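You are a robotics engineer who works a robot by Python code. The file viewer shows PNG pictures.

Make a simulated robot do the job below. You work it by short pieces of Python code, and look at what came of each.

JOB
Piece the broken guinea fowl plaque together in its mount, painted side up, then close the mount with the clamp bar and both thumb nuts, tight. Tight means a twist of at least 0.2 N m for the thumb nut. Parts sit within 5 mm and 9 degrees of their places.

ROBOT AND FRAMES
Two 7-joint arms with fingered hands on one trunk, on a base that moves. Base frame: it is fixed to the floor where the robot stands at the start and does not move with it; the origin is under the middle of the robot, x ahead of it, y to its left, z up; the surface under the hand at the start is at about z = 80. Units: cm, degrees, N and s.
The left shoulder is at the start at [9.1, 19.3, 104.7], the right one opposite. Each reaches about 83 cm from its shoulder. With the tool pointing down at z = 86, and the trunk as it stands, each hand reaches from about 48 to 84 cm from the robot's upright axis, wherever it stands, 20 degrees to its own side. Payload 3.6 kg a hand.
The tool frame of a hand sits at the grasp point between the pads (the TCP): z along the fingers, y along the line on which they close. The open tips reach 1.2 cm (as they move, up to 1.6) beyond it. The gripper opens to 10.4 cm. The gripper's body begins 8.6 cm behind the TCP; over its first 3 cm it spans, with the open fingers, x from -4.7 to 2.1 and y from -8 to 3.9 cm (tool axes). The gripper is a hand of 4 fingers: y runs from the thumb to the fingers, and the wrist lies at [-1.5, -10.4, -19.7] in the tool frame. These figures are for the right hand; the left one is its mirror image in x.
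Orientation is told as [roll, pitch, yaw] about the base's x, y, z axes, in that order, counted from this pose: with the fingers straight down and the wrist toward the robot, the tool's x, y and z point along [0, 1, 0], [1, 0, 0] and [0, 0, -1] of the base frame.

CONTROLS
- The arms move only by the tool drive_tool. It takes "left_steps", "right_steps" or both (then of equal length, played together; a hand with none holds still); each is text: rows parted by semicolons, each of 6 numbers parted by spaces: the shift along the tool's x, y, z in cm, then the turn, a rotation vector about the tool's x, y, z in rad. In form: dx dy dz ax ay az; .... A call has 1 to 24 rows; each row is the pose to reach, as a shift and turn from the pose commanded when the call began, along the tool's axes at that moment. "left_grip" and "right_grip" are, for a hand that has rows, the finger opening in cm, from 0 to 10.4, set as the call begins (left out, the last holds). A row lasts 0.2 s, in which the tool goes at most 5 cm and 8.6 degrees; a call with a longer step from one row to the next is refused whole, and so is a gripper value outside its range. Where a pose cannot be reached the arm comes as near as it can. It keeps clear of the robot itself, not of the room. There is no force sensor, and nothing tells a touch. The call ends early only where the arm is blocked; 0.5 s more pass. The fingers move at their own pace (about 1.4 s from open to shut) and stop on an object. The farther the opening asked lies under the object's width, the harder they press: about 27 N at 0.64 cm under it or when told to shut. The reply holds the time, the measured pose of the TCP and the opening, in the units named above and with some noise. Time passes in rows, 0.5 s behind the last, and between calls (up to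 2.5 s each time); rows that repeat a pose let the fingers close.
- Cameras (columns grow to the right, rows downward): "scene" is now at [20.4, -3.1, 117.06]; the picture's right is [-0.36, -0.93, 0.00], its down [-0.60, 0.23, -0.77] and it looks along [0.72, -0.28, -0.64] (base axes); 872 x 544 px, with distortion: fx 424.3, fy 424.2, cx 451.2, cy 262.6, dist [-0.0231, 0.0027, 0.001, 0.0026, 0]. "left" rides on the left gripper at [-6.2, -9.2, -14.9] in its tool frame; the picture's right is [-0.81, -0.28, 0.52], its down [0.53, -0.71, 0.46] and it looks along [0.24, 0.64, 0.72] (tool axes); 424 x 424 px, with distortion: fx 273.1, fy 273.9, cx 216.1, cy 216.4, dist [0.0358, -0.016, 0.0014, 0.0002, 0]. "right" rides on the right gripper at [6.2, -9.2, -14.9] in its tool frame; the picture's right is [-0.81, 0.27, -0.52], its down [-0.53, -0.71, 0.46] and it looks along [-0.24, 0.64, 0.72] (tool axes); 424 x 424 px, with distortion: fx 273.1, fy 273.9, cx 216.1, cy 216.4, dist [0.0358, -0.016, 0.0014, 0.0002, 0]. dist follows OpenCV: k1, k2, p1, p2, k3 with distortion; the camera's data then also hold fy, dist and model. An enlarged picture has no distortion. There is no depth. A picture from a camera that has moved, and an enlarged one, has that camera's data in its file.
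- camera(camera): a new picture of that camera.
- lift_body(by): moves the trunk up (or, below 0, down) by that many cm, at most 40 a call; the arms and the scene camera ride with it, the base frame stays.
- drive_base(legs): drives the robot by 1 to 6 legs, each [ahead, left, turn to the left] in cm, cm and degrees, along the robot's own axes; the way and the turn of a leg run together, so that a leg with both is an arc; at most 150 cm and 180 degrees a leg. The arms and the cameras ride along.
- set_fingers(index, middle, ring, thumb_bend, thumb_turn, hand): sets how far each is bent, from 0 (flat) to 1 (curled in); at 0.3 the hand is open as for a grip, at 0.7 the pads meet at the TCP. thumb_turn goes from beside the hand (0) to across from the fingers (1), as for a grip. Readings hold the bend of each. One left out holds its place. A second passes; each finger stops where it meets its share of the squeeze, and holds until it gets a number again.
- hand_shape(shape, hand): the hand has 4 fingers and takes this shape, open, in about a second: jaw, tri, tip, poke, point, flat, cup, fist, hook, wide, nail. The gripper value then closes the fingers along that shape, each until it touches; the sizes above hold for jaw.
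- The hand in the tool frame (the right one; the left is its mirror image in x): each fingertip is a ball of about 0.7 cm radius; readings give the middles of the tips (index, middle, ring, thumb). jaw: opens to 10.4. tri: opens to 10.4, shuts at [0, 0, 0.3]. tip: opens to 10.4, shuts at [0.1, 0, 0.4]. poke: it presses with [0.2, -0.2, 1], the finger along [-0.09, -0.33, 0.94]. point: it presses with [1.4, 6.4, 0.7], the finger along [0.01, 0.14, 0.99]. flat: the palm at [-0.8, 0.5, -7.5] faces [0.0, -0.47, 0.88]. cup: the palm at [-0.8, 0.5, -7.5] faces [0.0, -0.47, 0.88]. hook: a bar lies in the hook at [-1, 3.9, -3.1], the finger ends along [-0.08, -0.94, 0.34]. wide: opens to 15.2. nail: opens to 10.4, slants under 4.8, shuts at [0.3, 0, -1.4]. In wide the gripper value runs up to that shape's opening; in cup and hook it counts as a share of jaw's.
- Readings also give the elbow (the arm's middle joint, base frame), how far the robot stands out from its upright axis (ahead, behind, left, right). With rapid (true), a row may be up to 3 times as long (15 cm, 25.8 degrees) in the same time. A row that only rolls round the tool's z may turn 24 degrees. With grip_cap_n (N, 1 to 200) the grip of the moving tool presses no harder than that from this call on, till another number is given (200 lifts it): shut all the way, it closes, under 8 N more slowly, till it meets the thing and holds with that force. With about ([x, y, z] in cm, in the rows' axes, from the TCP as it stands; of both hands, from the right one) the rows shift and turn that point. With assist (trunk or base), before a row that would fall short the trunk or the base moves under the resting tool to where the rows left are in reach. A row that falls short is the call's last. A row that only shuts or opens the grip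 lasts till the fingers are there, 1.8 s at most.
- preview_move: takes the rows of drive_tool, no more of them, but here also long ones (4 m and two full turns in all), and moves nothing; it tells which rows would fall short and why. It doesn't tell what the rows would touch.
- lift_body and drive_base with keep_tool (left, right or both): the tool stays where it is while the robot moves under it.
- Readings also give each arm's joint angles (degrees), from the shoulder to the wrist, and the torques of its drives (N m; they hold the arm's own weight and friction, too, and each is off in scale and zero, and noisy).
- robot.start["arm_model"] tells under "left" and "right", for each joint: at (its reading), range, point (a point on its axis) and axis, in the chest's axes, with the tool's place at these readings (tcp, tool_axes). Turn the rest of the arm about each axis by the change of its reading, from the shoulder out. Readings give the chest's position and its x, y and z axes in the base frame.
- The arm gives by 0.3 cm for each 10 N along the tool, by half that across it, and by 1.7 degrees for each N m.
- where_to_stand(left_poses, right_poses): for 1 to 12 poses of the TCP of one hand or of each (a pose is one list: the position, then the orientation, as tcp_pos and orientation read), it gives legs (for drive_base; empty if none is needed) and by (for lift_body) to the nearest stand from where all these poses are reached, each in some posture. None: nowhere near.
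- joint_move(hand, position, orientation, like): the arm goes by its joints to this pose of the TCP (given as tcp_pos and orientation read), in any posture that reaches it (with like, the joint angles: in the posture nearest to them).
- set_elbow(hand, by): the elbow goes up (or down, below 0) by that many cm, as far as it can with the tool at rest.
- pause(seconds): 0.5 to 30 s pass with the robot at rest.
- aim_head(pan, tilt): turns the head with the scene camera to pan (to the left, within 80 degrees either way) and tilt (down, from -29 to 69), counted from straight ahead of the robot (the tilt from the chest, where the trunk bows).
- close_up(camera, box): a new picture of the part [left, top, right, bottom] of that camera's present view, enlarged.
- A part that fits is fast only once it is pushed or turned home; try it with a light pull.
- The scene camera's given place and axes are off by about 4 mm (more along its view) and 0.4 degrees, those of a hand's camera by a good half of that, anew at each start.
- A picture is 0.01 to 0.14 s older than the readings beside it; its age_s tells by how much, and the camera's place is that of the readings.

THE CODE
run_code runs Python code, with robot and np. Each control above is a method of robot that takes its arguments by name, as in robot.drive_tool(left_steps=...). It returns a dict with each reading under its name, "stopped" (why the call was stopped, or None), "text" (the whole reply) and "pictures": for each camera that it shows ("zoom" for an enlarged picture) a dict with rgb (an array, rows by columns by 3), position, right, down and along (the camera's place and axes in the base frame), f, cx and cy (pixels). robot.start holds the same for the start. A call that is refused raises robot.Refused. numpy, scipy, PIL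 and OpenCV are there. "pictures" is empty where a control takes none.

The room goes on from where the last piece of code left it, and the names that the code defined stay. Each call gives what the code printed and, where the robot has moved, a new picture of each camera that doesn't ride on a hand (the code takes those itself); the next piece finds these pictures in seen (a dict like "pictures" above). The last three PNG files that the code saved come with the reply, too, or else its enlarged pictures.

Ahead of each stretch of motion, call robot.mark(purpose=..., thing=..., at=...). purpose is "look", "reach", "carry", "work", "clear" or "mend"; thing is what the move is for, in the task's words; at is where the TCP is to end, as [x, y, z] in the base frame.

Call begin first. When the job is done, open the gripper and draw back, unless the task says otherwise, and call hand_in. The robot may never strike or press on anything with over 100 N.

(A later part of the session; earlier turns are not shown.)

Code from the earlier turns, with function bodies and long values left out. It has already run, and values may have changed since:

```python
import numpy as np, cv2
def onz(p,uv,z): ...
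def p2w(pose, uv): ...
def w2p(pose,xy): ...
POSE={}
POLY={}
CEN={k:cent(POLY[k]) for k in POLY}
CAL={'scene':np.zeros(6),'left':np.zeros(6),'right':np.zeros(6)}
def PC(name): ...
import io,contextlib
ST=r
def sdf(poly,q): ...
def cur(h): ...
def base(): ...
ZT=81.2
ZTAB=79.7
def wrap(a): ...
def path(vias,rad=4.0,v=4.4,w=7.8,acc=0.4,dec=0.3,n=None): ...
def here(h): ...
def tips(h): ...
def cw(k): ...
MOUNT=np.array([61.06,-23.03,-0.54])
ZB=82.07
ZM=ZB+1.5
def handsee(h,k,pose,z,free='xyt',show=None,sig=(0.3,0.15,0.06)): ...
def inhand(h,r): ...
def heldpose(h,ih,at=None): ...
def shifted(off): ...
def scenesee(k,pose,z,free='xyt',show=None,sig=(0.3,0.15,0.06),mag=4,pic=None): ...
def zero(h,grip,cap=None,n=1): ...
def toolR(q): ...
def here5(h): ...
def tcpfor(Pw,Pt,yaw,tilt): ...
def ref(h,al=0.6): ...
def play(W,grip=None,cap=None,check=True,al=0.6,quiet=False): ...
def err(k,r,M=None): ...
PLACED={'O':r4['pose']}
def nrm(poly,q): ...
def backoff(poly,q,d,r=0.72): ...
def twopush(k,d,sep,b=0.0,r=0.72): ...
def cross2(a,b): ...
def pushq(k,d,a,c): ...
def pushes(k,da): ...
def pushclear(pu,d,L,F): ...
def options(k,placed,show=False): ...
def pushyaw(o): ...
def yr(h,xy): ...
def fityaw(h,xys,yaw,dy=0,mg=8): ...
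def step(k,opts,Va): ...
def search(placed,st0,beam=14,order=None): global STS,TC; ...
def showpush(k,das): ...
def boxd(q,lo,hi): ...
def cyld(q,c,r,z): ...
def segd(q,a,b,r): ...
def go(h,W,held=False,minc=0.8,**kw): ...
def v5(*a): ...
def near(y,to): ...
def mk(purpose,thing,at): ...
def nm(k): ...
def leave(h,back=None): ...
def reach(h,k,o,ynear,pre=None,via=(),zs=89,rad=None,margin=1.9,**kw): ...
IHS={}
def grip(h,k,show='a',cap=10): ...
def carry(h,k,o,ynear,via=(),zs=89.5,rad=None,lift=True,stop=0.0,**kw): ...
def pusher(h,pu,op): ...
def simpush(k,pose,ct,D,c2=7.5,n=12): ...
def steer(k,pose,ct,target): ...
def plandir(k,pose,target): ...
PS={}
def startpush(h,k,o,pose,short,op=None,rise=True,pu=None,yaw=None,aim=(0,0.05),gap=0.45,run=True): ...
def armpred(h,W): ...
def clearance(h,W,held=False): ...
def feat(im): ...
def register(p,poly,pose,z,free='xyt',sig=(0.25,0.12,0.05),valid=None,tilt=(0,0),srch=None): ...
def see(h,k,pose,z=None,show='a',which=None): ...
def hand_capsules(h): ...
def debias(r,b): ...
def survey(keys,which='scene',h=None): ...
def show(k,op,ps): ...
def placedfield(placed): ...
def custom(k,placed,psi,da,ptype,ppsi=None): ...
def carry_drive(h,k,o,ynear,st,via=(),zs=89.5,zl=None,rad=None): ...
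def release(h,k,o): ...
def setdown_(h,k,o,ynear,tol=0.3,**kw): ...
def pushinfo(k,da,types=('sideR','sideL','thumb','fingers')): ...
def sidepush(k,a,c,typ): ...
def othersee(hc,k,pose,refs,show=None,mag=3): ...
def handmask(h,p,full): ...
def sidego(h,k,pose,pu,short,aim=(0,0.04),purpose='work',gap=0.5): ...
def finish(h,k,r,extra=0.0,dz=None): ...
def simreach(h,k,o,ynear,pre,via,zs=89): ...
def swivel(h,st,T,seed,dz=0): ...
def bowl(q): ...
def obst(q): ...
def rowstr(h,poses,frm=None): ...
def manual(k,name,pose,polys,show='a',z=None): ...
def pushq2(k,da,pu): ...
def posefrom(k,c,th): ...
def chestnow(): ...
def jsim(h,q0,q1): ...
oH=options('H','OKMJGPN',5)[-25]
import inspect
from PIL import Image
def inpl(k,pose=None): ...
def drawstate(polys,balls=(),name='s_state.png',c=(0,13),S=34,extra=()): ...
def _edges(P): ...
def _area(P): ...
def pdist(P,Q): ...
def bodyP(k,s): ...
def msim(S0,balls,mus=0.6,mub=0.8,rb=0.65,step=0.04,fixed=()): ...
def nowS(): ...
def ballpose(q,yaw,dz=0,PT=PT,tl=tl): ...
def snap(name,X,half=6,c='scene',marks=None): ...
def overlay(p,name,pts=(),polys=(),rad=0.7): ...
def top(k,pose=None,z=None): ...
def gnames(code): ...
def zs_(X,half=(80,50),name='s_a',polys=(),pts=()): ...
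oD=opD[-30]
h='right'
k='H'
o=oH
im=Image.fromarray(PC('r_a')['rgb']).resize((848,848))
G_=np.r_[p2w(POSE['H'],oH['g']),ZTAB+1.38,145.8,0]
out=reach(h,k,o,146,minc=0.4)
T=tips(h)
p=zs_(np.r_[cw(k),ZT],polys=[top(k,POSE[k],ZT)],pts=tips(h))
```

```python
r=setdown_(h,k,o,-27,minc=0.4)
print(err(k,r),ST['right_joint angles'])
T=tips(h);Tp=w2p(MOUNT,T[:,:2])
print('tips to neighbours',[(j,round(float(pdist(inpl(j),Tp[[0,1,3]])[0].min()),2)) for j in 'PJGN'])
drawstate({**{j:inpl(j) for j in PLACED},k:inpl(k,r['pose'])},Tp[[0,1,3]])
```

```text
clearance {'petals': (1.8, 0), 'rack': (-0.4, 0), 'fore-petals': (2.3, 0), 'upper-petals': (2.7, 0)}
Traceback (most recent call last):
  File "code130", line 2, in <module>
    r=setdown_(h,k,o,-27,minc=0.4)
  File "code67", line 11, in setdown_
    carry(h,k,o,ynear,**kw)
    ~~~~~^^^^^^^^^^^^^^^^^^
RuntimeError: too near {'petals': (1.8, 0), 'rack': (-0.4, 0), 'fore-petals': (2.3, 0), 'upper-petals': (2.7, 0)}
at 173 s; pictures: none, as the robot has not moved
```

```python
r=setdown_(h,k,o,-27,minc=-0.5)
print(err(k,r),ST['right_joint angles'])
T=tips(h);Tp=w2p(MOUNT,T[:,:2])
print('tips to neighbours',[(j,round(float(pdist(inpl(j),Tp[[0,1,3]])[0].min()),2)) for j in 'PJGN'])
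drawstate({**{j:inpl(j) for j in PLACED},k:inpl(k,r['pose'])},Tp[[0,1,3]])
```

```text
clearance {'petals': (1.8, 0), 'rack': (-0.4, 0), 'fore-petals': (2.3, 0), 'upper-petals': (2.7, 0)}
t=179.3 right rows 28 at [ 69.64 -24.6   83.51 -27.3   -0.2 ] err [ 0.21  0.04  0.05  0.15 -0.2 ] open 4.56
right cam H: cen [ 69.91 -24.39] th -1.36 z 83.67 tilt [-0.2  0. ] score 0.895 seen 0.72
want [ 69.58 -24.14] 83.57 in-hand z 83.6 elbow [67.6, -47.38, 111.52]
t=180.7 right grip 5.760000000000001 -> 5.69 [69.44, -24.54, 83.59]
scene H: cen [ 69.75 -24.38] th -1.03 z 83.57 tilt [0. 0.] score 0.762 seen 0.78
right cam H: cen [ 69.73 -24.41] th -0.93 z 83.57 tilt [0. 0.] score 0.905 seen 0.80
  err [ 0.52 -2.64 -0.39]
[ 0.52 -2.64 -0.39] [139.1, 7.5, -106.7, 109.6, 75.5, -101.1, 142.3]
tips to neighbours [('P', 4.1), ('J', 3.29), ('G', 1.14), ('N', 1.4)]
at 181 s; pictures: scene, s_state.png
```

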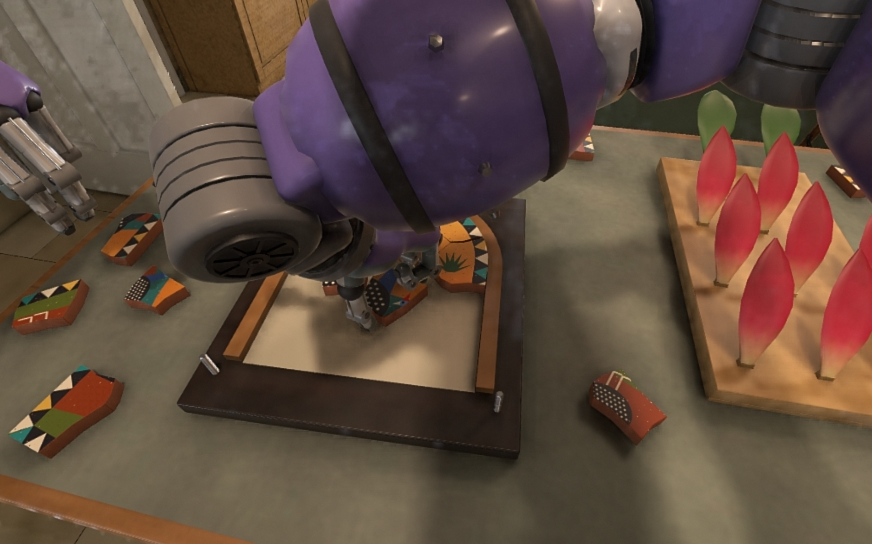

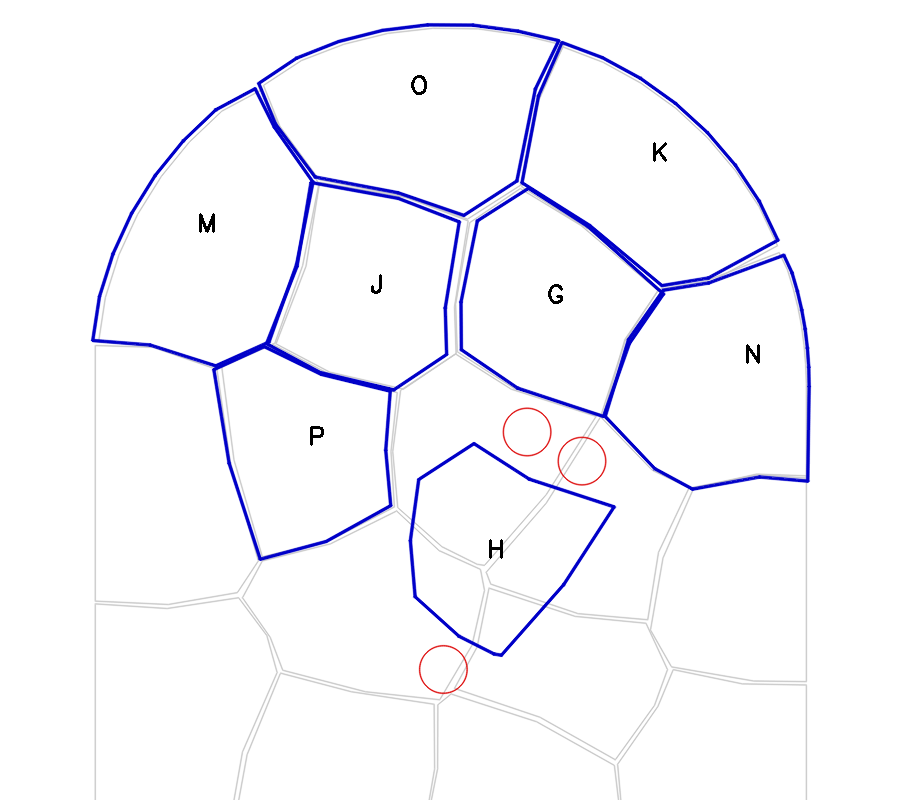

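```python
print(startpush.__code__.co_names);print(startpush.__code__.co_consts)
out=startpush(h,k,o,r['pose'],0.9,run=False)
print(type(out),np.round(out,1) if isinstance(out,np.ndarray) else out)
print(PS[h])
pushinfo('H',11)
```

```text
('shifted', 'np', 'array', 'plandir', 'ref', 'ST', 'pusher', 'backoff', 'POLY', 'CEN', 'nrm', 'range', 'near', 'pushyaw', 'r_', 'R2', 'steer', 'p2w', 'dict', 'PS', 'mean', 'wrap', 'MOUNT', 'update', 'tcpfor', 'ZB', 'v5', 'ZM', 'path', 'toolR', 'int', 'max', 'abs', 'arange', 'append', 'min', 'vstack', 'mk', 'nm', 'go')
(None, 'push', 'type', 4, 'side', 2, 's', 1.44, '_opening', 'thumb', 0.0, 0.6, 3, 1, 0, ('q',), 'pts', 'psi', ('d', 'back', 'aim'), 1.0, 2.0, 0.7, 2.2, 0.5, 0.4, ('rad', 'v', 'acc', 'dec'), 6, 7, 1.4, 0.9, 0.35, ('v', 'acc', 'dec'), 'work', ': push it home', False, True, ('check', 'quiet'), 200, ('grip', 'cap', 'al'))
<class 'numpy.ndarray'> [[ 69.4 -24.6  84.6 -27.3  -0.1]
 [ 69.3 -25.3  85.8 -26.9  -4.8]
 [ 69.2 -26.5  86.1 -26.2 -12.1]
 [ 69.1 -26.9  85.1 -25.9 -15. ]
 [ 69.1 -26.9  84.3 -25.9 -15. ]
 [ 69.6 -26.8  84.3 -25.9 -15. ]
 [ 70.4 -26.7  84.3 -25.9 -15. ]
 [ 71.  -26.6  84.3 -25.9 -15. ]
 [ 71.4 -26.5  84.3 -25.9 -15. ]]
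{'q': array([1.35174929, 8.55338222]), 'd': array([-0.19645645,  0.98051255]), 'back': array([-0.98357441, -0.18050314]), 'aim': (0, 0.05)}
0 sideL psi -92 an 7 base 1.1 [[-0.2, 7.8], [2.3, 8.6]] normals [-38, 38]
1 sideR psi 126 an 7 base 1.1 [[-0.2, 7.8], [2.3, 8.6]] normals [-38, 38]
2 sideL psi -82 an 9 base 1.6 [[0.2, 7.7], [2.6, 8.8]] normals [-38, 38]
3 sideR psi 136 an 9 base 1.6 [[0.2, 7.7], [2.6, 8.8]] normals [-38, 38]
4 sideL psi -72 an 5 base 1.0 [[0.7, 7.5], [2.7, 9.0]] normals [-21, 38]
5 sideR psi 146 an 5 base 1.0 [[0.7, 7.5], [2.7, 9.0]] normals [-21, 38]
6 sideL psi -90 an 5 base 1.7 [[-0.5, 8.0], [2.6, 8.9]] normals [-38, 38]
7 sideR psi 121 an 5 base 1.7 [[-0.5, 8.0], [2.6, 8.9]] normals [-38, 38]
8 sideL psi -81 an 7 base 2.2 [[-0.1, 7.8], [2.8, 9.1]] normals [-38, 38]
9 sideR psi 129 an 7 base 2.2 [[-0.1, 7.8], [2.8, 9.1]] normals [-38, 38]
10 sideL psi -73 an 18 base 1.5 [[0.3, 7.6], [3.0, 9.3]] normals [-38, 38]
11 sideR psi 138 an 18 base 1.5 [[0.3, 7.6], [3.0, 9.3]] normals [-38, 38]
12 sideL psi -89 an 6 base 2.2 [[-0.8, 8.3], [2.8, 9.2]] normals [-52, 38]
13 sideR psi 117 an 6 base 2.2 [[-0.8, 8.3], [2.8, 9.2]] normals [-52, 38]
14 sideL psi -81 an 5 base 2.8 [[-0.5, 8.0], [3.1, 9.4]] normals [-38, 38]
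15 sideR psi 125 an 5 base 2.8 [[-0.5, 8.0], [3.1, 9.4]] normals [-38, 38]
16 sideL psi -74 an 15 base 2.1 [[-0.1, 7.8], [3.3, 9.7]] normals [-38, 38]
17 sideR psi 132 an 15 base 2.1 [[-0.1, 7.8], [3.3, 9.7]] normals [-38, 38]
at 181 s; pictures: none, as the robot has not moved
```

```python
def stateof(k,pose): return np.r_[w2p(MOUNT,p2w(pose,CEN[k]))-CEN[k],wrap(pose[2]-MOUNT[2])]
def trial(k,pose,B,near_,mus=(0.45,0.7,1.0),lat=(-0.15,0,0.15),rb=0.62,show_=''):
    S_={j:stateof(j,PLACED[j]) for j in near_};S_[k]=stateof(k,pose);B=np.array(B,float);out=[]
    for mu in mus:
        row=[]
        for e in lat:
            S2,f_=msim(S_,B+[e,0],0.6,mu,rb=rb,step=0.07);row.append(' '.join(f"{j}({S2[j][0]:.2f},{S2[j][1]:.2f},{S2[j][2]:.0f})" for j in k+show_)+f" f{f_:.0f}")
        print('  mu',mu,' | '.join(row))
print(CEN['H'])
for B in ([(1.7,4.6),(1.6,5.0),(1.0,7.65)],[(2.5,4.9),(2.35,5.45),(1.85,8.15)],[(2.1,4.6),(1.9,5.1),(1.3,7.7)],[(2.9,5.3),(2.6,5.7),(1.6,7.9)]):
    print(B);trial('H',r['pose'],B,'PJGN')
```

```text
[ 0.78864141 11.3638491 ]
[(1.7, 4.6), (1.6, 5.0), (1.0, 7.65)]
  mu 0.45 H(0.25,0.12,-7) f1 | H(0.25,0.11,-7) f1 | H(0.27,0.06,-7) f1
  mu 0.7 H(0.25,0.12,-7) f1 | H(0.25,0.11,-7) f1 | H(0.27,0.06,-7) f1
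  mu 1.0 H(0.25,0.12,-7) f1 | H(0.25,0.11,-7) f1 | H(0.27,0.06,-7) f1
[(2.5, 4.9), (2.35, 5.45), (1.85, 8.15)]
  mu 0.45 H(-0.23,-0.34,-7) f1 | H(-0.26,-0.44,-4) f1 | H(-0.28,-0.56,-1) f1
  mu 0.7 H(-0.00,-0.03,-4) f1 | H(-0.06,-0.13,-1) f1 | H(-0.10,-0.25,2) f1
  mu 1.0 H(0.09,0.13,-2) f1 | H(-0.00,-0.02,0) f1 | H(-0.08,-0.19,3) f1
[(2.1, 4.6), (1.9, 5.1), (1.3, 7.7)]
  mu 0.45 H(0.11,-0.37,-16) f1 | H(-0.03,-0.54,-15) f1 | H(-0.07,-0.60,-12) f1
  mu 0.7 H(0.25,0.09,-7) f1 | H(0.19,-0.23,-11) f1 | H(0.15,-0.30,-9) f1
  mu 1.0 H(0.25,0.09,-7) f1 | H(0.28,0.01,-7) f1 | H(0.25,-0.10,-6) f1
[(2.9, 5.3), (2.6, 5.7), (1.6, 7.9)]
  mu 0.45 H(-0.27,-0.46,-9) f1 | H(-0.29,-0.54,-6) f1 | H(-0.31,-0.64,-4) f1
  mu 0.7 H(-0.18,-0.34,-7) f1 | H(-0.23,-0.46,-5) f1 | H(-0.27,-0.59,-3) f1
  mu 1.0 H(-0.18,-0.34,-7) f1 | H(-0.23,-0.46,-5) f1 | H(-0.27,-0.59,-3) f1
at 181 s; pictures: none, as the robot has not moved
```

```python
def tpose(h,q,yaw,op,dz=0.0,tilt=None,typ='thumb'):
    PT_,tl_=pusher(h,dict(type=typ),op)
    return tcpfor([*p2w(MOUNT,np.array(q,float)),ZB+1.05+dz],PT_,yaw,tl_ if tilt is None else tilt)
def ballsof(h,W,op,typ='thumb'):
    PT_,_=pusher(h,dict(type=typ),op);P_=np.array([q[:3]+toolR(q)@PT_ for q in W]);return np.c_[w2p(MOUNT,P_[:,:2]),P_[:,2]-ZB]
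op=ST[h+'_opening'];w=ref(h);b0=ballsof(h,[w],op)[0];print(b0)
V=[w,tpose(h,b0[:2],w[3],op,0.25),tpose(h,(0.6,4.0),-10,op,0.25),tpose(h,(2.5,4.2),12,op,0.1),tpose(h,(2.47,4.95),15,op)]
W1=np.vstack([path(V[:2],v=2.0,acc=0.8,dec=0.8),path(V[1:],rad=0.8,v=1.6,acc=0.7,dec=0.5)])
Bq=[(2.35,5.45),(2.0,7.3)]
W2=path([V[-1]]+[tpose(h,q,15,op) for q in Bq],rad=0.2,v=0.7,acc=0.8,dec=0.4)
W=np.vstack([W1,W2]);bb=ballsof(h,W,op);print(np.c_[bb,pdist(inpl(k,r['pose']),bb[:,:2])[0],W[:,3:]].round(2))
mk('work',nm(k)+': push it home',W[-1]);go(h,W,al=0)
exp=shifted(np.array([0.15,-0.9]));r2=see(h,k,exp);print(ST['right_joint angles'])
```

```text
[-0.13562735  5.23250979  1.16163367]
[[ -0.15   5.21   1.2    0.95 -27.3   -4.71]
 [ -0.15   5.21   1.25   0.95 -27.3  -10.45]
 [ -0.14   5.23   1.3    0.92 -27.3  -15.04]
 [  0.06   4.86   1.3    1.16 -22.49 -15.04]
 [  0.35   4.37   1.3    1.47 -15.61 -15.04]
 [  0.71   4.01   1.29   1.64  -8.73 -15.04]
 [  1.3    4.02   1.24   1.51  -1.85 -15.04]
 [  1.9    4.08   1.2    1.48   5.02 -15.04]
 [  2.45   4.3    1.14   1.54  11.9  -15.04]
 [  2.47   4.95   1.05   1.1   15.   -15.04]
 [  2.36   5.42   1.05   0.71  15.   -15.04]
 [  2.25   6.     1.05   0.23  15.   -15.04]
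 [  2.13   6.59   1.05  -0.24  15.   -15.04]
 [  2.04   7.06   1.05  -0.62  15.   -15.04]
 [  2.     7.3    1.05  -0.81  15.   -15.04]]
t=184.0 right rows 15 at [ 71.54 -24.23  84.35  15.2  -15.  ] err [-0.02 -0.01  0.02  0.2   0.04] open 5.76
not seen
right cam H: cen [ 71.22 -23.81] th -4.93 z 83.57 tilt [0. 0.] score 0.929 seen 0.90
  err [-0.1  -1.15 -4.39]
[144.9, 16.7, -118.3, 128.0, 42.5, -83.6, 121.9]
at 184 s; pictures: scene, as.png, ah.png
```

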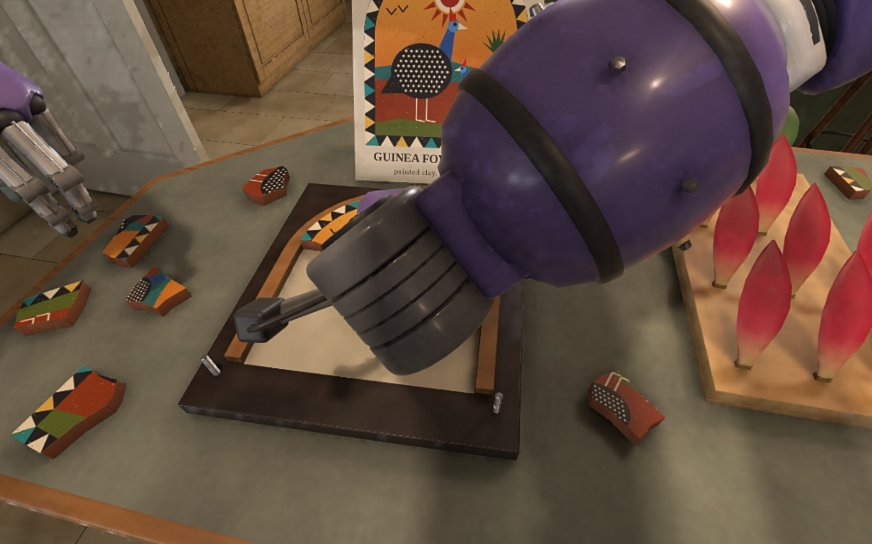

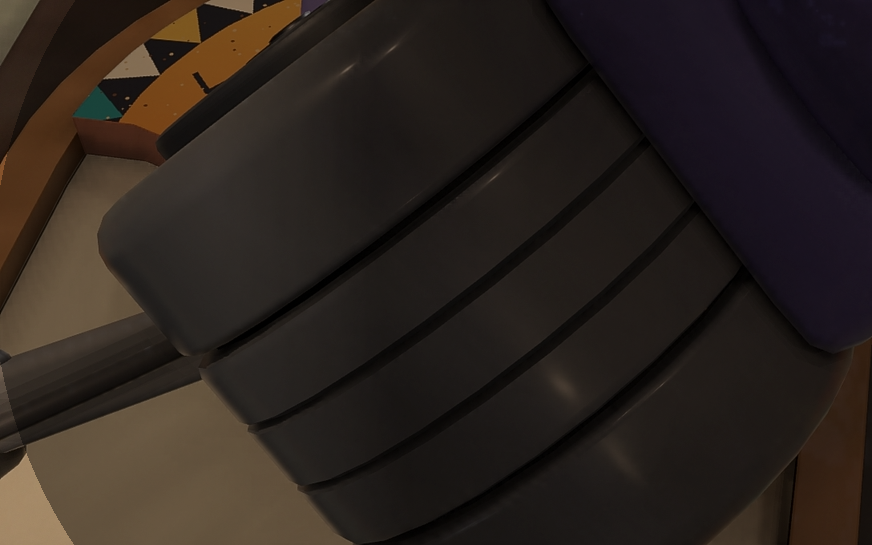

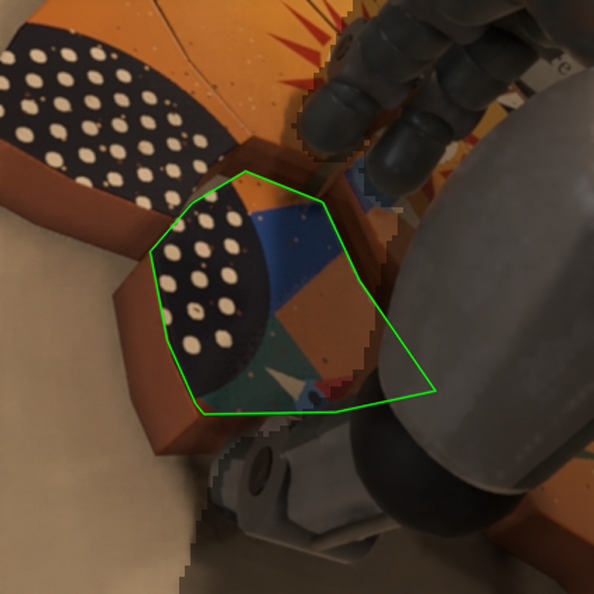

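```python
bnow=ballsof(h,[here5(h)],op)[0][:2];dd=pdist(inpl(k,r2['pose']),bnow[None])[0];print(bnow,dd)
for D_ in ((0,1.3),(0.2,1.45),(0.4,1.6),(0.6,1.8),(0.3,1.7)):
    print(D_);trial(k,r2['pose'],[bnow,bnow+D_],'PJGN',mus=(0.35,0.5,0.65),lat=(0,),rb=float(dd[0]),show_='P')
for mu in (0.35,0.5,0.6):
    S_={j:stateof(j,PLACED[j]) for j in 'PJGN'};S_[k]=stateof(k,r['pose']);print(mu,msim(S_,[(2.47,4.95),(2.35,5.45),(2.0,7.3)],0.6,mu,rb=float(dd[0]))[0][k].round(2))
```

```text
[2.02367829 7.28512805] [0.75827331]
(0, 1.3)
  mu 0.35 H(-0.44,-0.11,-1) P(-0.41,0.10,1) f1
  mu 0.5 H(-0.37,0.00,0) P(-0.34,0.06,2) f1
  mu 0.65 H(-0.33,0.06,1) P(-0.30,0.04,2) f1
(0.2, 1.45)
  mu 0.35 H(-0.42,-0.15,0) P(-0.40,0.09,2) f1
  mu 0.5 H(-0.36,-0.05,1) P(-0.34,0.06,2) f1
  mu 0.65 H(-0.30,0.05,2) P(-0.27,0.03,2) f1
(0.4, 1.6)
  mu 0.35 H(-0.41,-0.20,1) P(-0.40,0.09,2) f1
  mu 0.5 H(-0.35,-0.10,3) P(-0.34,0.06,2) f1
  mu 0.65 H(-0.29,-0.01,4) P(-0.28,0.03,2) f1
(0.6, 1.8)
  mu 0.35 H(-0.40,-0.22,3) P(-0.41,0.09,2) f1
  mu 0.5 H(-0.34,-0.13,4) P(-0.34,0.06,2) f1
  mu 0.65 H(-0.29,-0.06,5) P(-0.29,0.03,2) f1
(0.3, 1.7)
  mu 0.35 H(-0.46,-0.05,1) P(-0.44,0.10,2) f1
  mu 0.5 H(-0.38,0.06,2) P(-0.35,0.06,2) f1
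  mu 0.65 H(-0.33,0.14,2) P(-0.29,0.04,3) f1
0.35 [-0.1  -1.19 -8.07]
0.5 [-0.   -1.05 -5.83]
0.6 [ 0.06 -0.94 -4.1 ]
at 184 s; pictures: none, as the robot has not moved
```

```python
print(inpl(k,r2['pose']).round(2)[3:7])
for B in ([(0.35,5.9),(0.4,6.4),(0.72,7.55)],[(0.2,5.9),(0.25,6.4),(0.65,7.58)],[(0.0,6.0),(0.05,6.5),(0.45,7.65)]):
    print(B);trial(k,r2['pose'],B,'PJGN',mus=(0.4,0.6),rb=0.65)
```

```text
[[-0.55  7.64]
 [ 0.44  7.05]
 [ 0.65  7.  ]
 [ 2.62  8.94]]
[(0.35, 5.9), (0.4, 6.4), (0.72, 7.55)]
  mu 0.4 H(0.03,-0.01,-1) f1 | H(0.01,0.02,-1) f1 | H(-0.03,0.04,0) f1
  mu 0.6 H(0.03,-0.01,-1) f1 | H(0.01,0.02,-1) f1 | H(-0.03,0.04,0) f1
[(0.2, 5.9), (0.25, 6.4), (0.65, 7.58)]
  mu 0.4 H(0.04,-0.03,-0) f1 | H(0.05,0.02,-0) f1 | H(0.03,0.05,0) f1
  mu 0.6 H(0.04,-0.03,-0) f1 | H(0.05,0.02,-0) f1 | H(0.03,0.05,0) f1
[(0.0, 6.0), (0.05, 6.5), (0.45, 7.65)]
  mu 0.4 H(0.10,-0.07,-1) f1 | H(0.07,0.00,-0) f1 | H(0.07,0.07,-0) f1
  mu 0.6 H(0.10,-0.07,-1) f1 | H(0.07,0.00,-0) f1 | H(0.07,0.07,-0) f1
at 184 s; pictures: none, as the robot has not moved
```

```python
w=ref(h)
V=[w,tpose(h,(1.85,6.1),12,op,0.05),tpose(h,(0.3,5.6),2,op,0.05),tpose(h,(0.33,6.35),0,op)]
W=np.vstack([path(V,rad=0.6,v=1.3,acc=0.6,dec=0.6),path([V[-1],tpose(h,(0.68,7.55),0,op)],v=0.55,acc=0.9,dec=0.45)])
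bb=ballsof(h,W,op);print(np.c_[bb,pdist(inpl(k,r2['pose']),bb[:,:2])[0]].round(2).tolist())
mk('work',nm(k)+': push it home',W[-1]);go(h,W,al=0)
r3=see(h,k,MOUNT,which='hand') if False else see(h,k,MOUNT)
```

```text
[[1.93, 6.64, 1.08, 1.15], [1.27, 5.9, 1.1, 1.26], [0.37, 5.75, 1.09, 1.28], [0.33, 6.35, 1.05, 0.7], [0.43, 6.68, 1.05, 0.36], [0.53, 7.05, 1.05, -0.03], [0.63, 7.38, 1.05, -0.29], [0.68, 7.55, 1.05, -0.37]]
t=185.8 right rows 8 at [ 72.   -23.67  84.45  -0.1  -15.  ] err [ 0.07  0.11  0.12 -0.1   0.04] open 5.76
not seen
right cam H: cen [ 72.43 -24.  ] th -0.48 z 83.57 tilt [0. 0.] score 0.801 seen 0.78
  err [0.08 0.06 0.06]
at 186 s; pictures: scene, as.png, ah.png
```

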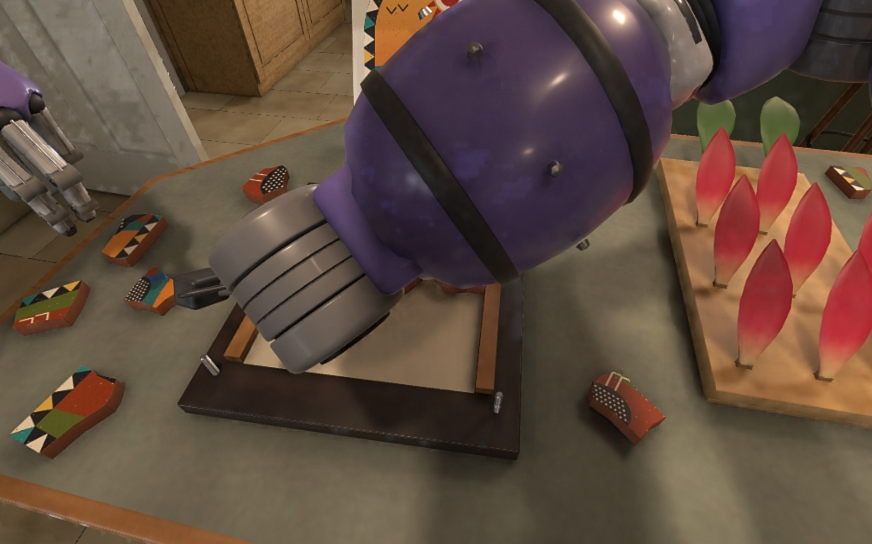

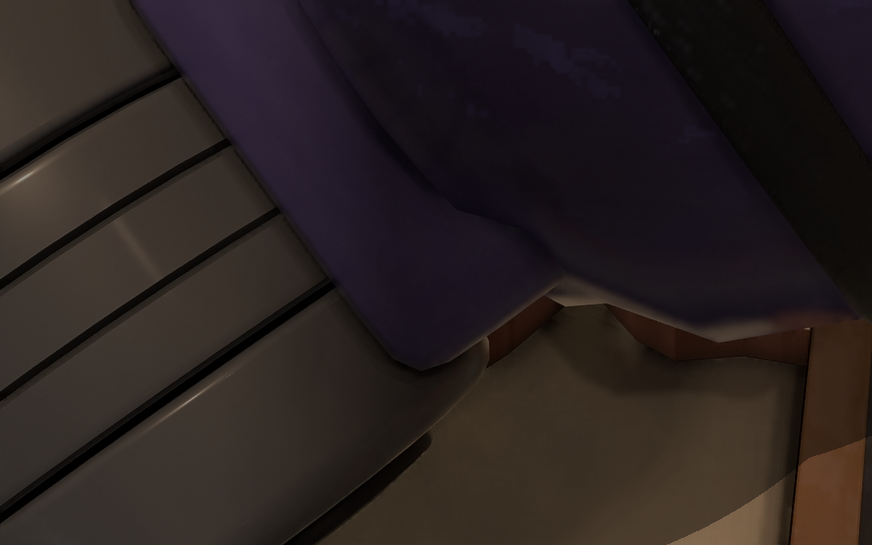

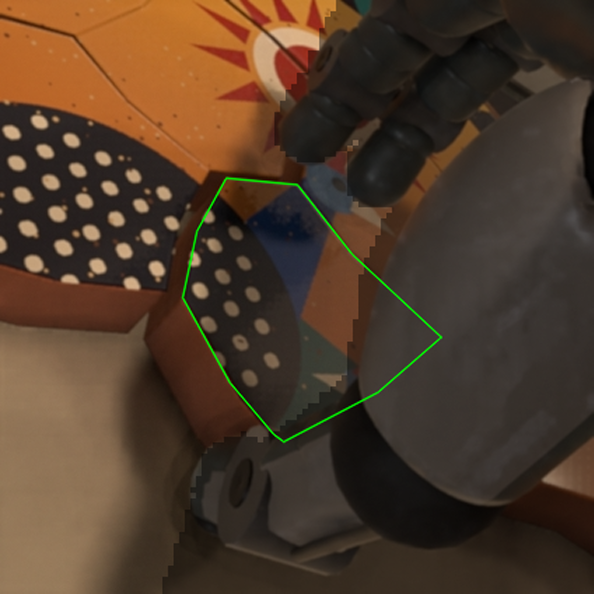

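```python
PLACED['H']=r3['pose']
with contextlib.redirect_stdout(io.StringIO()): r=scenesee('D',POSE['D'],ZT)
print(r['cen'].round(2),r['pose'][2],r['score'],cw('D'),oD['w'])
def gpose(k,o,ynear): return v5(p2w(POSE[k],o['g']),ZTAB+1.38,near(o['psi']+POSE[k][2],ynear),0)
def pad(W,n): return np.vstack([W]+[W[-1:]]*(n-len(W)))
def both(WL,WR,**kw):
    n=max(len(WL),len(WR));WL,WR=pad(WL,n),pad(WR,n)
    return play({'left':WL,'right':WR},**kw)
wr=ref('right');WR=path([wr,wr+v5(-0.7,0,0.3),wr+v5(-1.0,0,4.5),v5(72,-36,97,5,0),v5(73,-46,100,10,0)],rad=2.5,v=4.4)
G_=gpose('D',oD,-109);wl=ref('left');WL=path([wl,G_+v5(0,0,6),G_],rad=2,n=len(WR),dec=0.25)
print(len(WR),clearance('right',WR),clearance('left',WL),np.degrees(armpred('right',WR)[0][-1]).round(),np.degrees(armpred('left',WL)[0][-1]).round())
for j in 'ABCE': print(j,pdist(p2w(POSE[j],POLY[j]),np.array([(G_[:3]+toolR(G_)@np.array(t_))[:2] for t_ in ([0.85,4.3,0],[-0.85,4.3,0],[0,-4.3,0],[0,-5.3,0])]))[0].min().round(1),end='; ')
```

```text
[68.71  1.74] -79.27170700836857 0.8786238763576293 [68.74791333  1.70218151] 5.116735301765882
9 {} {} [149.  66. -84. 133.  81. -92.  71.] [ 118.   48.  -85.   66.  122.  -97. -105.]
A 4.3; B 8.2; C 2.2; E 17.0;
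at 186 s; pictures: 610_zoom.png
```

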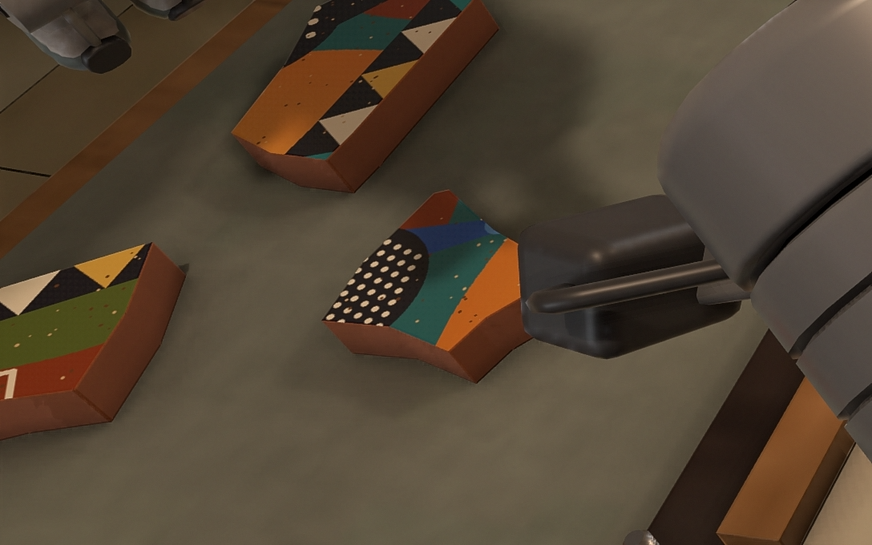

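```python
h='left';k='D';o=oD
mk('reach',nm(k),G_)
_=both(WL,WR,grip={'left':7.0,'right':7.0},cap=200)
print(ST['right_joint angles'],ST['left_joint angles'])
T=tips(h);print([round(float(sdf(p2w(POSE[k],POLY[k]),T[i,:2])),2) for i in (0,1,3)],(T[:,2]-ZTAB).round(2))
survey('OKMJPGNH')
p=zs_(np.r_[cw(k),ZT],polys=[top(k,POSE[k],ZT)],pts=T)
```

```text
t=188.1 left rows 9 at [ 6.872e+01  1.600e+00  8.127e+01 -1.095e+02 -1.000e-01] err [ 0.01  0.01 -0.07 -0.32 -0.1 ] open 7.17
t=188.1 right rows 9 at [ 72.99 -45.99  99.93   9.9   -0.1 ] err [-0.01  0.01 -0.07 -0.1  -0.1 ] open 6.87
[151.1, 66.1, -86.6, 133.1, 81.1, -90.7, 71.0] [112.8, 47.3, -76.2, 65.8, 116.4, -100.8, -103.2]
[1.84, 1.32, 1.79] [0.84 0.93 6.79 0.94]
O [-0.14  0.1   0.48] (0.98,1.00); K [-0.    0.15  0.32] (0.98,1.00); M [-0.18  0.04  0.07] (0.99,1.00); J [-0.28 -0.01 -0.3 ] (0.99,1.00); P [-0.16 -0.03  1.67] (1.00,1.00); G [ 0.16  0.05 -0.77] (1.00,1.00); N [ 0.08 -0.03 -0.74] (0.99,1.00); H [ 0.12  0.11 -0.18] (1.00,1.00);
at 188 s; pictures: scene, s_a.png
```

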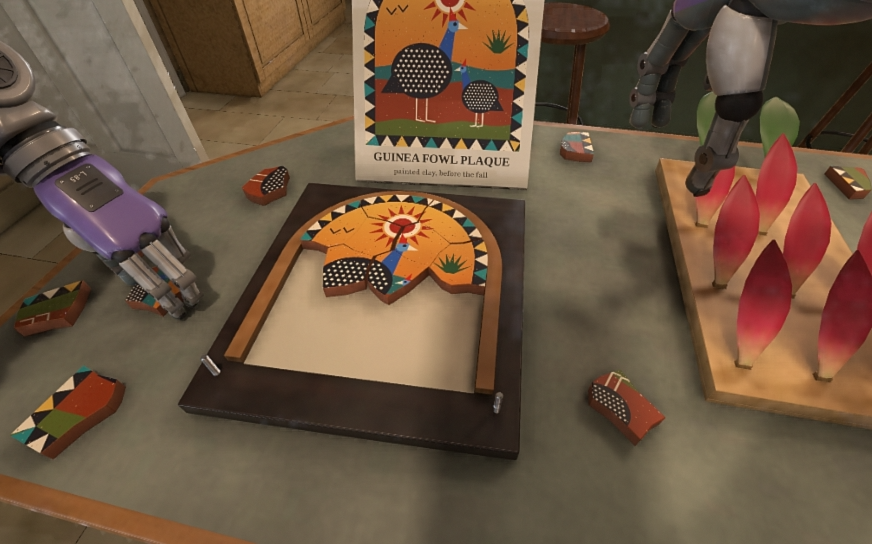

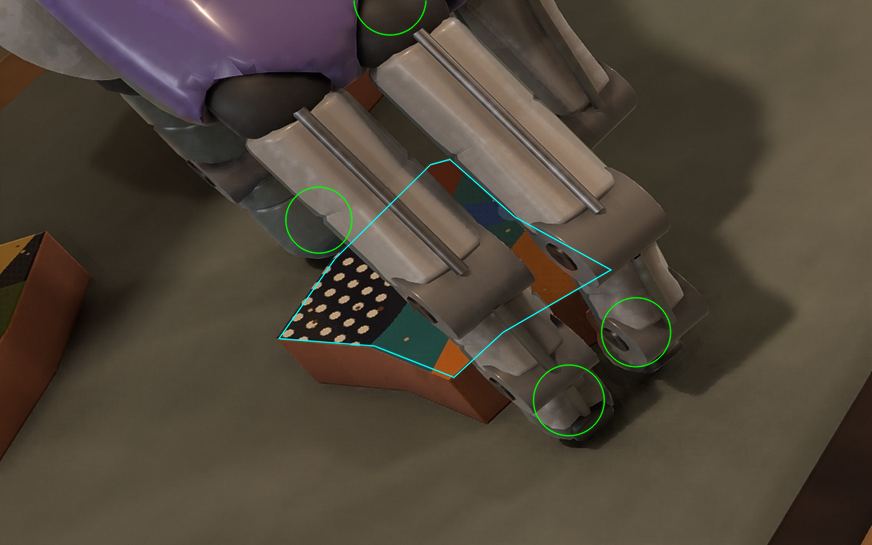

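```python
np.set_printoptions(suppress=True)
_=grip(h,k)
p=zs_(np.r_[cw(k),ZT],polys=[top(k,POSE[k],ZT)],pts=tips(h))
print(IHS[h],o['off'],o['push'])
```

```text
t=189.6 left grip 0 -> 4.83 [68.72, 1.59, 81.31]
left cam D: cen [68.74  2.35] th -79.19 z 81.37 tilt [-0.1 -0.2] score 0.936 seen 0.73
moved [-0.01  0.64] -0.0 tips to outline [0.73 0.96 0.54] tip z [0.96 0.92 0.98]
{'d': array([-10.65464106,  -1.12758344]), 'th': np.float64(30.307817724868613), 'dz': np.float64(0.05997321712430903)} [-0.92345439 -2.53717008] {'type': 'thumb', 'pts': array([[3.22151175, 6.15184587]]), 'psi': np.int64(-20), 'an': np.float64(1.3421115258806346), 'base': 0}
at 190 s; pictures: scene, a.png, s_a.png
```

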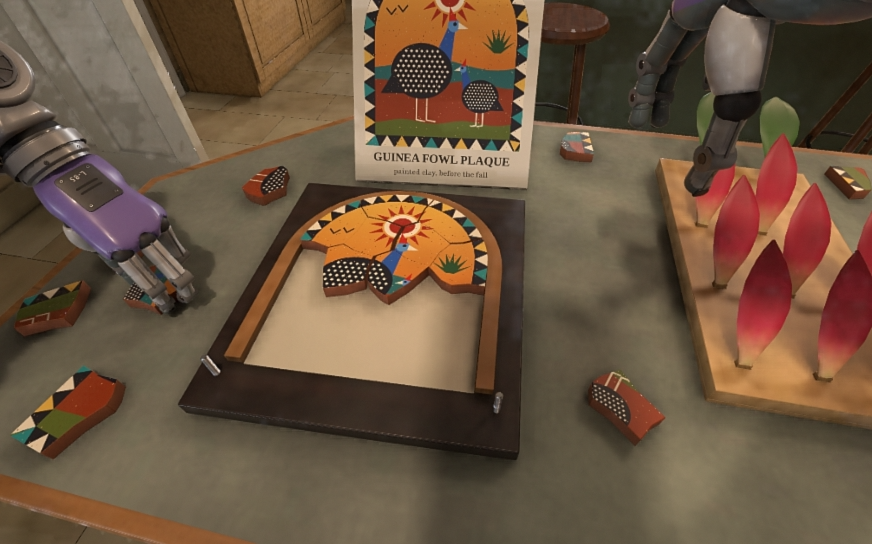

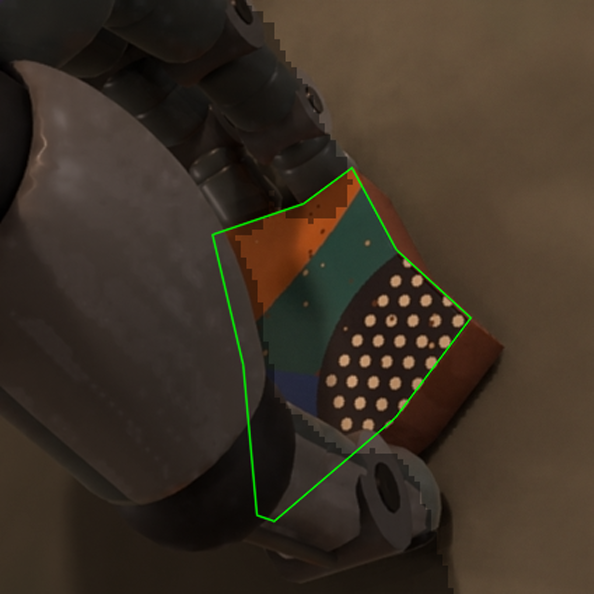

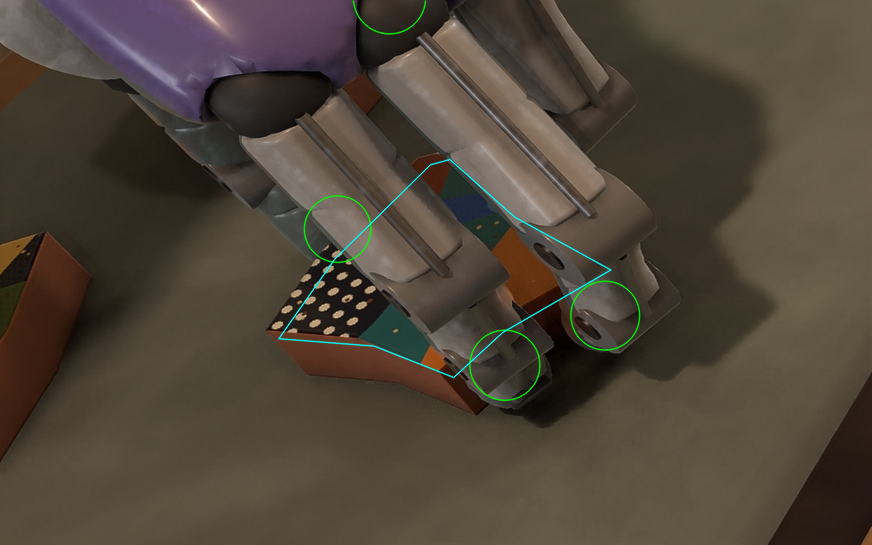

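```python
ra=handsee(h,k,POSE[k],ZT);rb_=scenesee(k,ra['pose'],ZT,mag=6)
print(ST['left_fingertips'],ST['left_bend'])
p=PC('s_a');print([onz(p,np.array(uv,float),ZT).ravel().round(2) for uv in ((267,329),(443,372))],p2w(POSE[k],POLY[k][[4,6]]).round(2),p2w(ra['pose'],POLY[k][[4,6]]).round(2))
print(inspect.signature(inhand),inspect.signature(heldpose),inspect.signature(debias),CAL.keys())
print({k_:np.round(v_,3) if not isinstance(v_,dict) else v_ for k_,v_ in CAL.items()})
```

```text
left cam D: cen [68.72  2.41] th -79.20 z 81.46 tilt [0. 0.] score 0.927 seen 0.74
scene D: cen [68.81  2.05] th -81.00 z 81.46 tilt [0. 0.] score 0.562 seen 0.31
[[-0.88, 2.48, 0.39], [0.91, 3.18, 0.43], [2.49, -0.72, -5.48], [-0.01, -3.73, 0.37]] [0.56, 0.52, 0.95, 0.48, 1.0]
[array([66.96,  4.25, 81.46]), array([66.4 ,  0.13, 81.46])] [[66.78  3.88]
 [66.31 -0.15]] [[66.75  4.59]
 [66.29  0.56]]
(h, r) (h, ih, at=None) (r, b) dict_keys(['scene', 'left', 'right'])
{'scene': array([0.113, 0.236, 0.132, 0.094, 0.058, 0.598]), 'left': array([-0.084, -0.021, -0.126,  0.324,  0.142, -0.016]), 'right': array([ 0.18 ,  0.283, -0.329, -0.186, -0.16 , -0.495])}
at 190 s; pictures: 640_zoom.png, 642_zoom.png
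```

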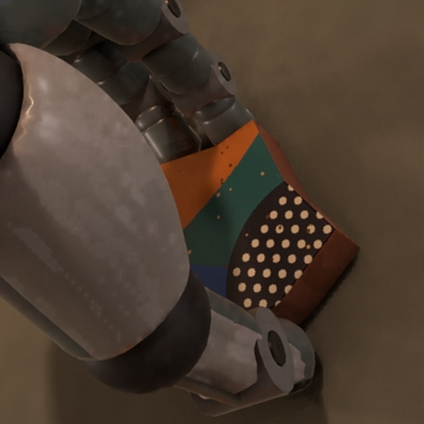

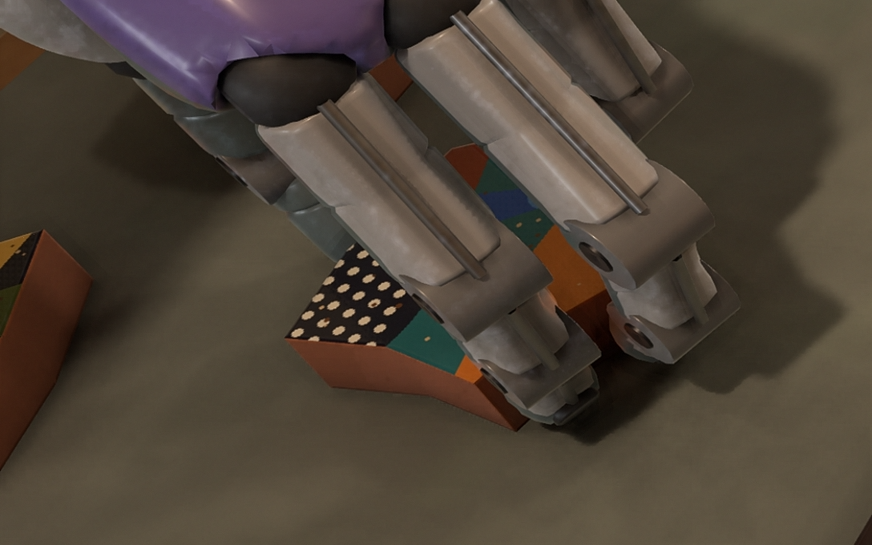

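```python
rr=dict(ra);rr['pose']=ra['pose']+np.array([0.08,-0.19,0]);rr['cen']=ra['cen']+np.array([0.08,-0.19]);IHS[h]=inhand(h,rr);print(IHS[h])
o=dict(oD);o['off']=np.array([-0.62,-2.75])
def heldtips(h,k,pose_now,off,extra=0.6):
    T_=tips(h)[[0,1,3],:2];a_=cur(h)[1][:2,1];T2=T_+np.outer([1,1,-1],a_)*extra
    return w2p(pose_now,T_)+off,w2p(pose_now,T2)+off
for t_ in heldtips(h,k,rr['pose'],o['off']): print(t_.round(2).tolist(),[(j,round(float(pdist(inpl(j),t_)[0].min()),2)) for j in 'HNG'])
carry(h,k,o,-31)
po,z=heldpose(h,IHS[h]);ra=handsee(h,k,po,z,free='xytzab',sig=(0.15,0.06));print(err(k,ra),z)
rb_=handsee(h,'H',PLACED['H'],ZM);rc_=handsee(h,'N',PLACED['N'],ZM,show='ah')
print('left cam bias on H,N',[None if r_ is None else (err(j,r_)-stateof(j,PLACED[j])).round(2) for j,r_ in (('H',rb_),('N',rc_))])
```

```text
{'d': array([-10.55490167,  -1.02164217]), 'th': np.float64(30.297108143041385), 'dz': np.float64(0.15187936429711613)}
[[5.86, 8.63], [4.67, 10.14], [1.96, 3.68]] [('H', 1.56), ('N', 1.57), ('G', 2.48)]
[[6.17, 9.15], [4.97, 10.66], [1.66, 3.16]] [('H', 1.53), ('N', 0.99), ('G', 2.0)]
t=193.1 left rows 16 at [ 67.87 -26.95  83.51 -30.9   -0.  ] err [-0.05 -0.03  0.11 -0.06 -0.  ] open 4.46
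left cam D: cen [ 67.53 -26.78] th -1.09 z 83.38 tilt [0.6 1. ] score 0.884 seen 0.67
[-0.56 -2.53 -0.55] 83.66187936429712
not seen
left cam N: cen [ 74.25 -31.13] th -1.35 z 83.57 tilt [0. 0.] score 0.967 seen 0.33
left cam bias on H,N [None, array([ 0.09, -0.27, -0.07])]
at 193 s; pictures: scene, ah.png
```

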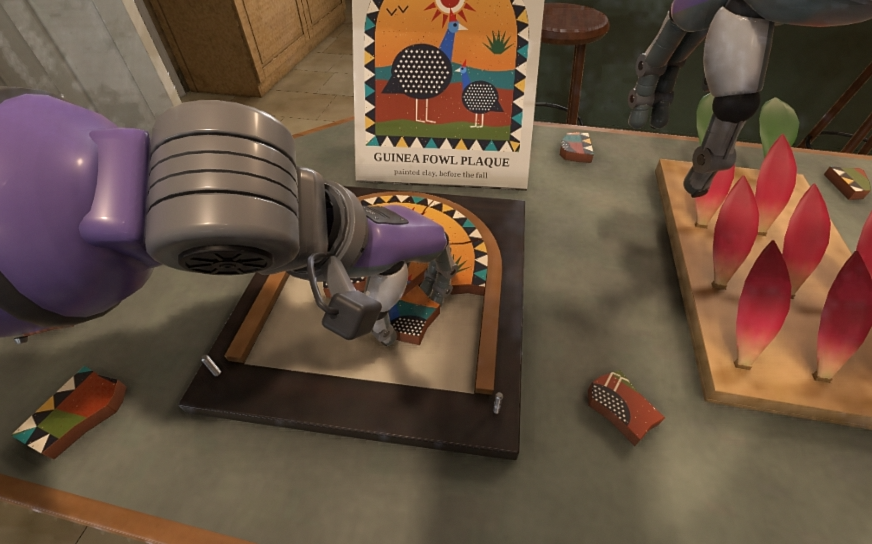

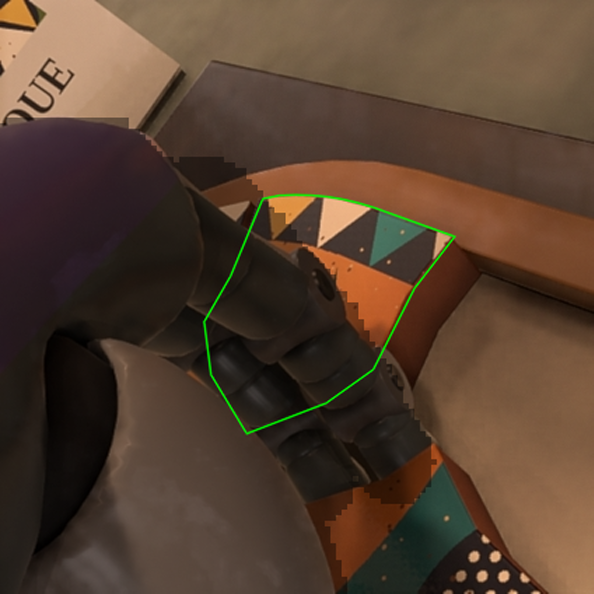

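```python
print(ST['left_fingertips'])
mk('carry',nm(k),here(h));_=zero(h,5.9,cap=200);print(ST['left_fingertips'])
def lsee(k,pose,z=None,show='ah'):
    with contextlib.redirect_stdout(io.StringIO()): r_=handsee('left',k,pose,ZM if z is None else z,show=show)
    if r_ is None: print('not seen');return None
    b_=-(cur('left')[1]@np.array([-0.24,-0.25,0]))[:2];r_=dict(r_);r_['pose']=r_['pose']+np.r_[b_,0];r_['cen']=r_['cen']+b_;print('left cam',k,err(k,r_),round(r_['score'],2),round(r_['frac'],2));return r_
r=lsee(k,ra['pose']);rs=scenesee(k,r['pose'],ZM,mag=6,show='as');print(err(k,rs))
T=tips(h);Tp=w2p(MOUNT,T[:,:2])
print('tips to neighbours',[(j,round(float(pdist(inpl(j),Tp[[0,1,3]])[0].min()),2)) for j in 'HGN'],pdist(inpl(k,r['pose']),Tp[[0,1,3]])[0])
drawstate({**{j:inpl(j) for j in PLACED},k:inpl(k,r['pose'])},Tp[[0,1,3]],c=(0,11))
```

```text
[[-0.8, 2.48, 0.38], [0.9, 2.91, 0.26], [2.51, -0.47, -6.41], [0.11, -3.41, 0.26]]
t=194.6 left grip 5.9 -> 5.78 [67.65, -26.87, 83.52]
[[-0.88, 3.62, 0.43], [0.89, 3.49, 0.37], [2.49, -0.69, -5.65], [0.04, -3.74, 0.31]]
left cam D [-0.73 -2.39 -0.46] 0.89 0.75
scene D: cen [ 67.48 -26.6 ] th -0.72 z 83.57 tilt [0. 0.] score 0.929 seen 0.92
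[-0.74 -2.59 -0.18]
tips to neighbours [('H', 1.67), ('G', 2.49), ('N', 1.28)] [1.23466592 0.78809452 1.23794028]
at 195 s; pictures: scene, ah.png, as.png, s_state.png
```

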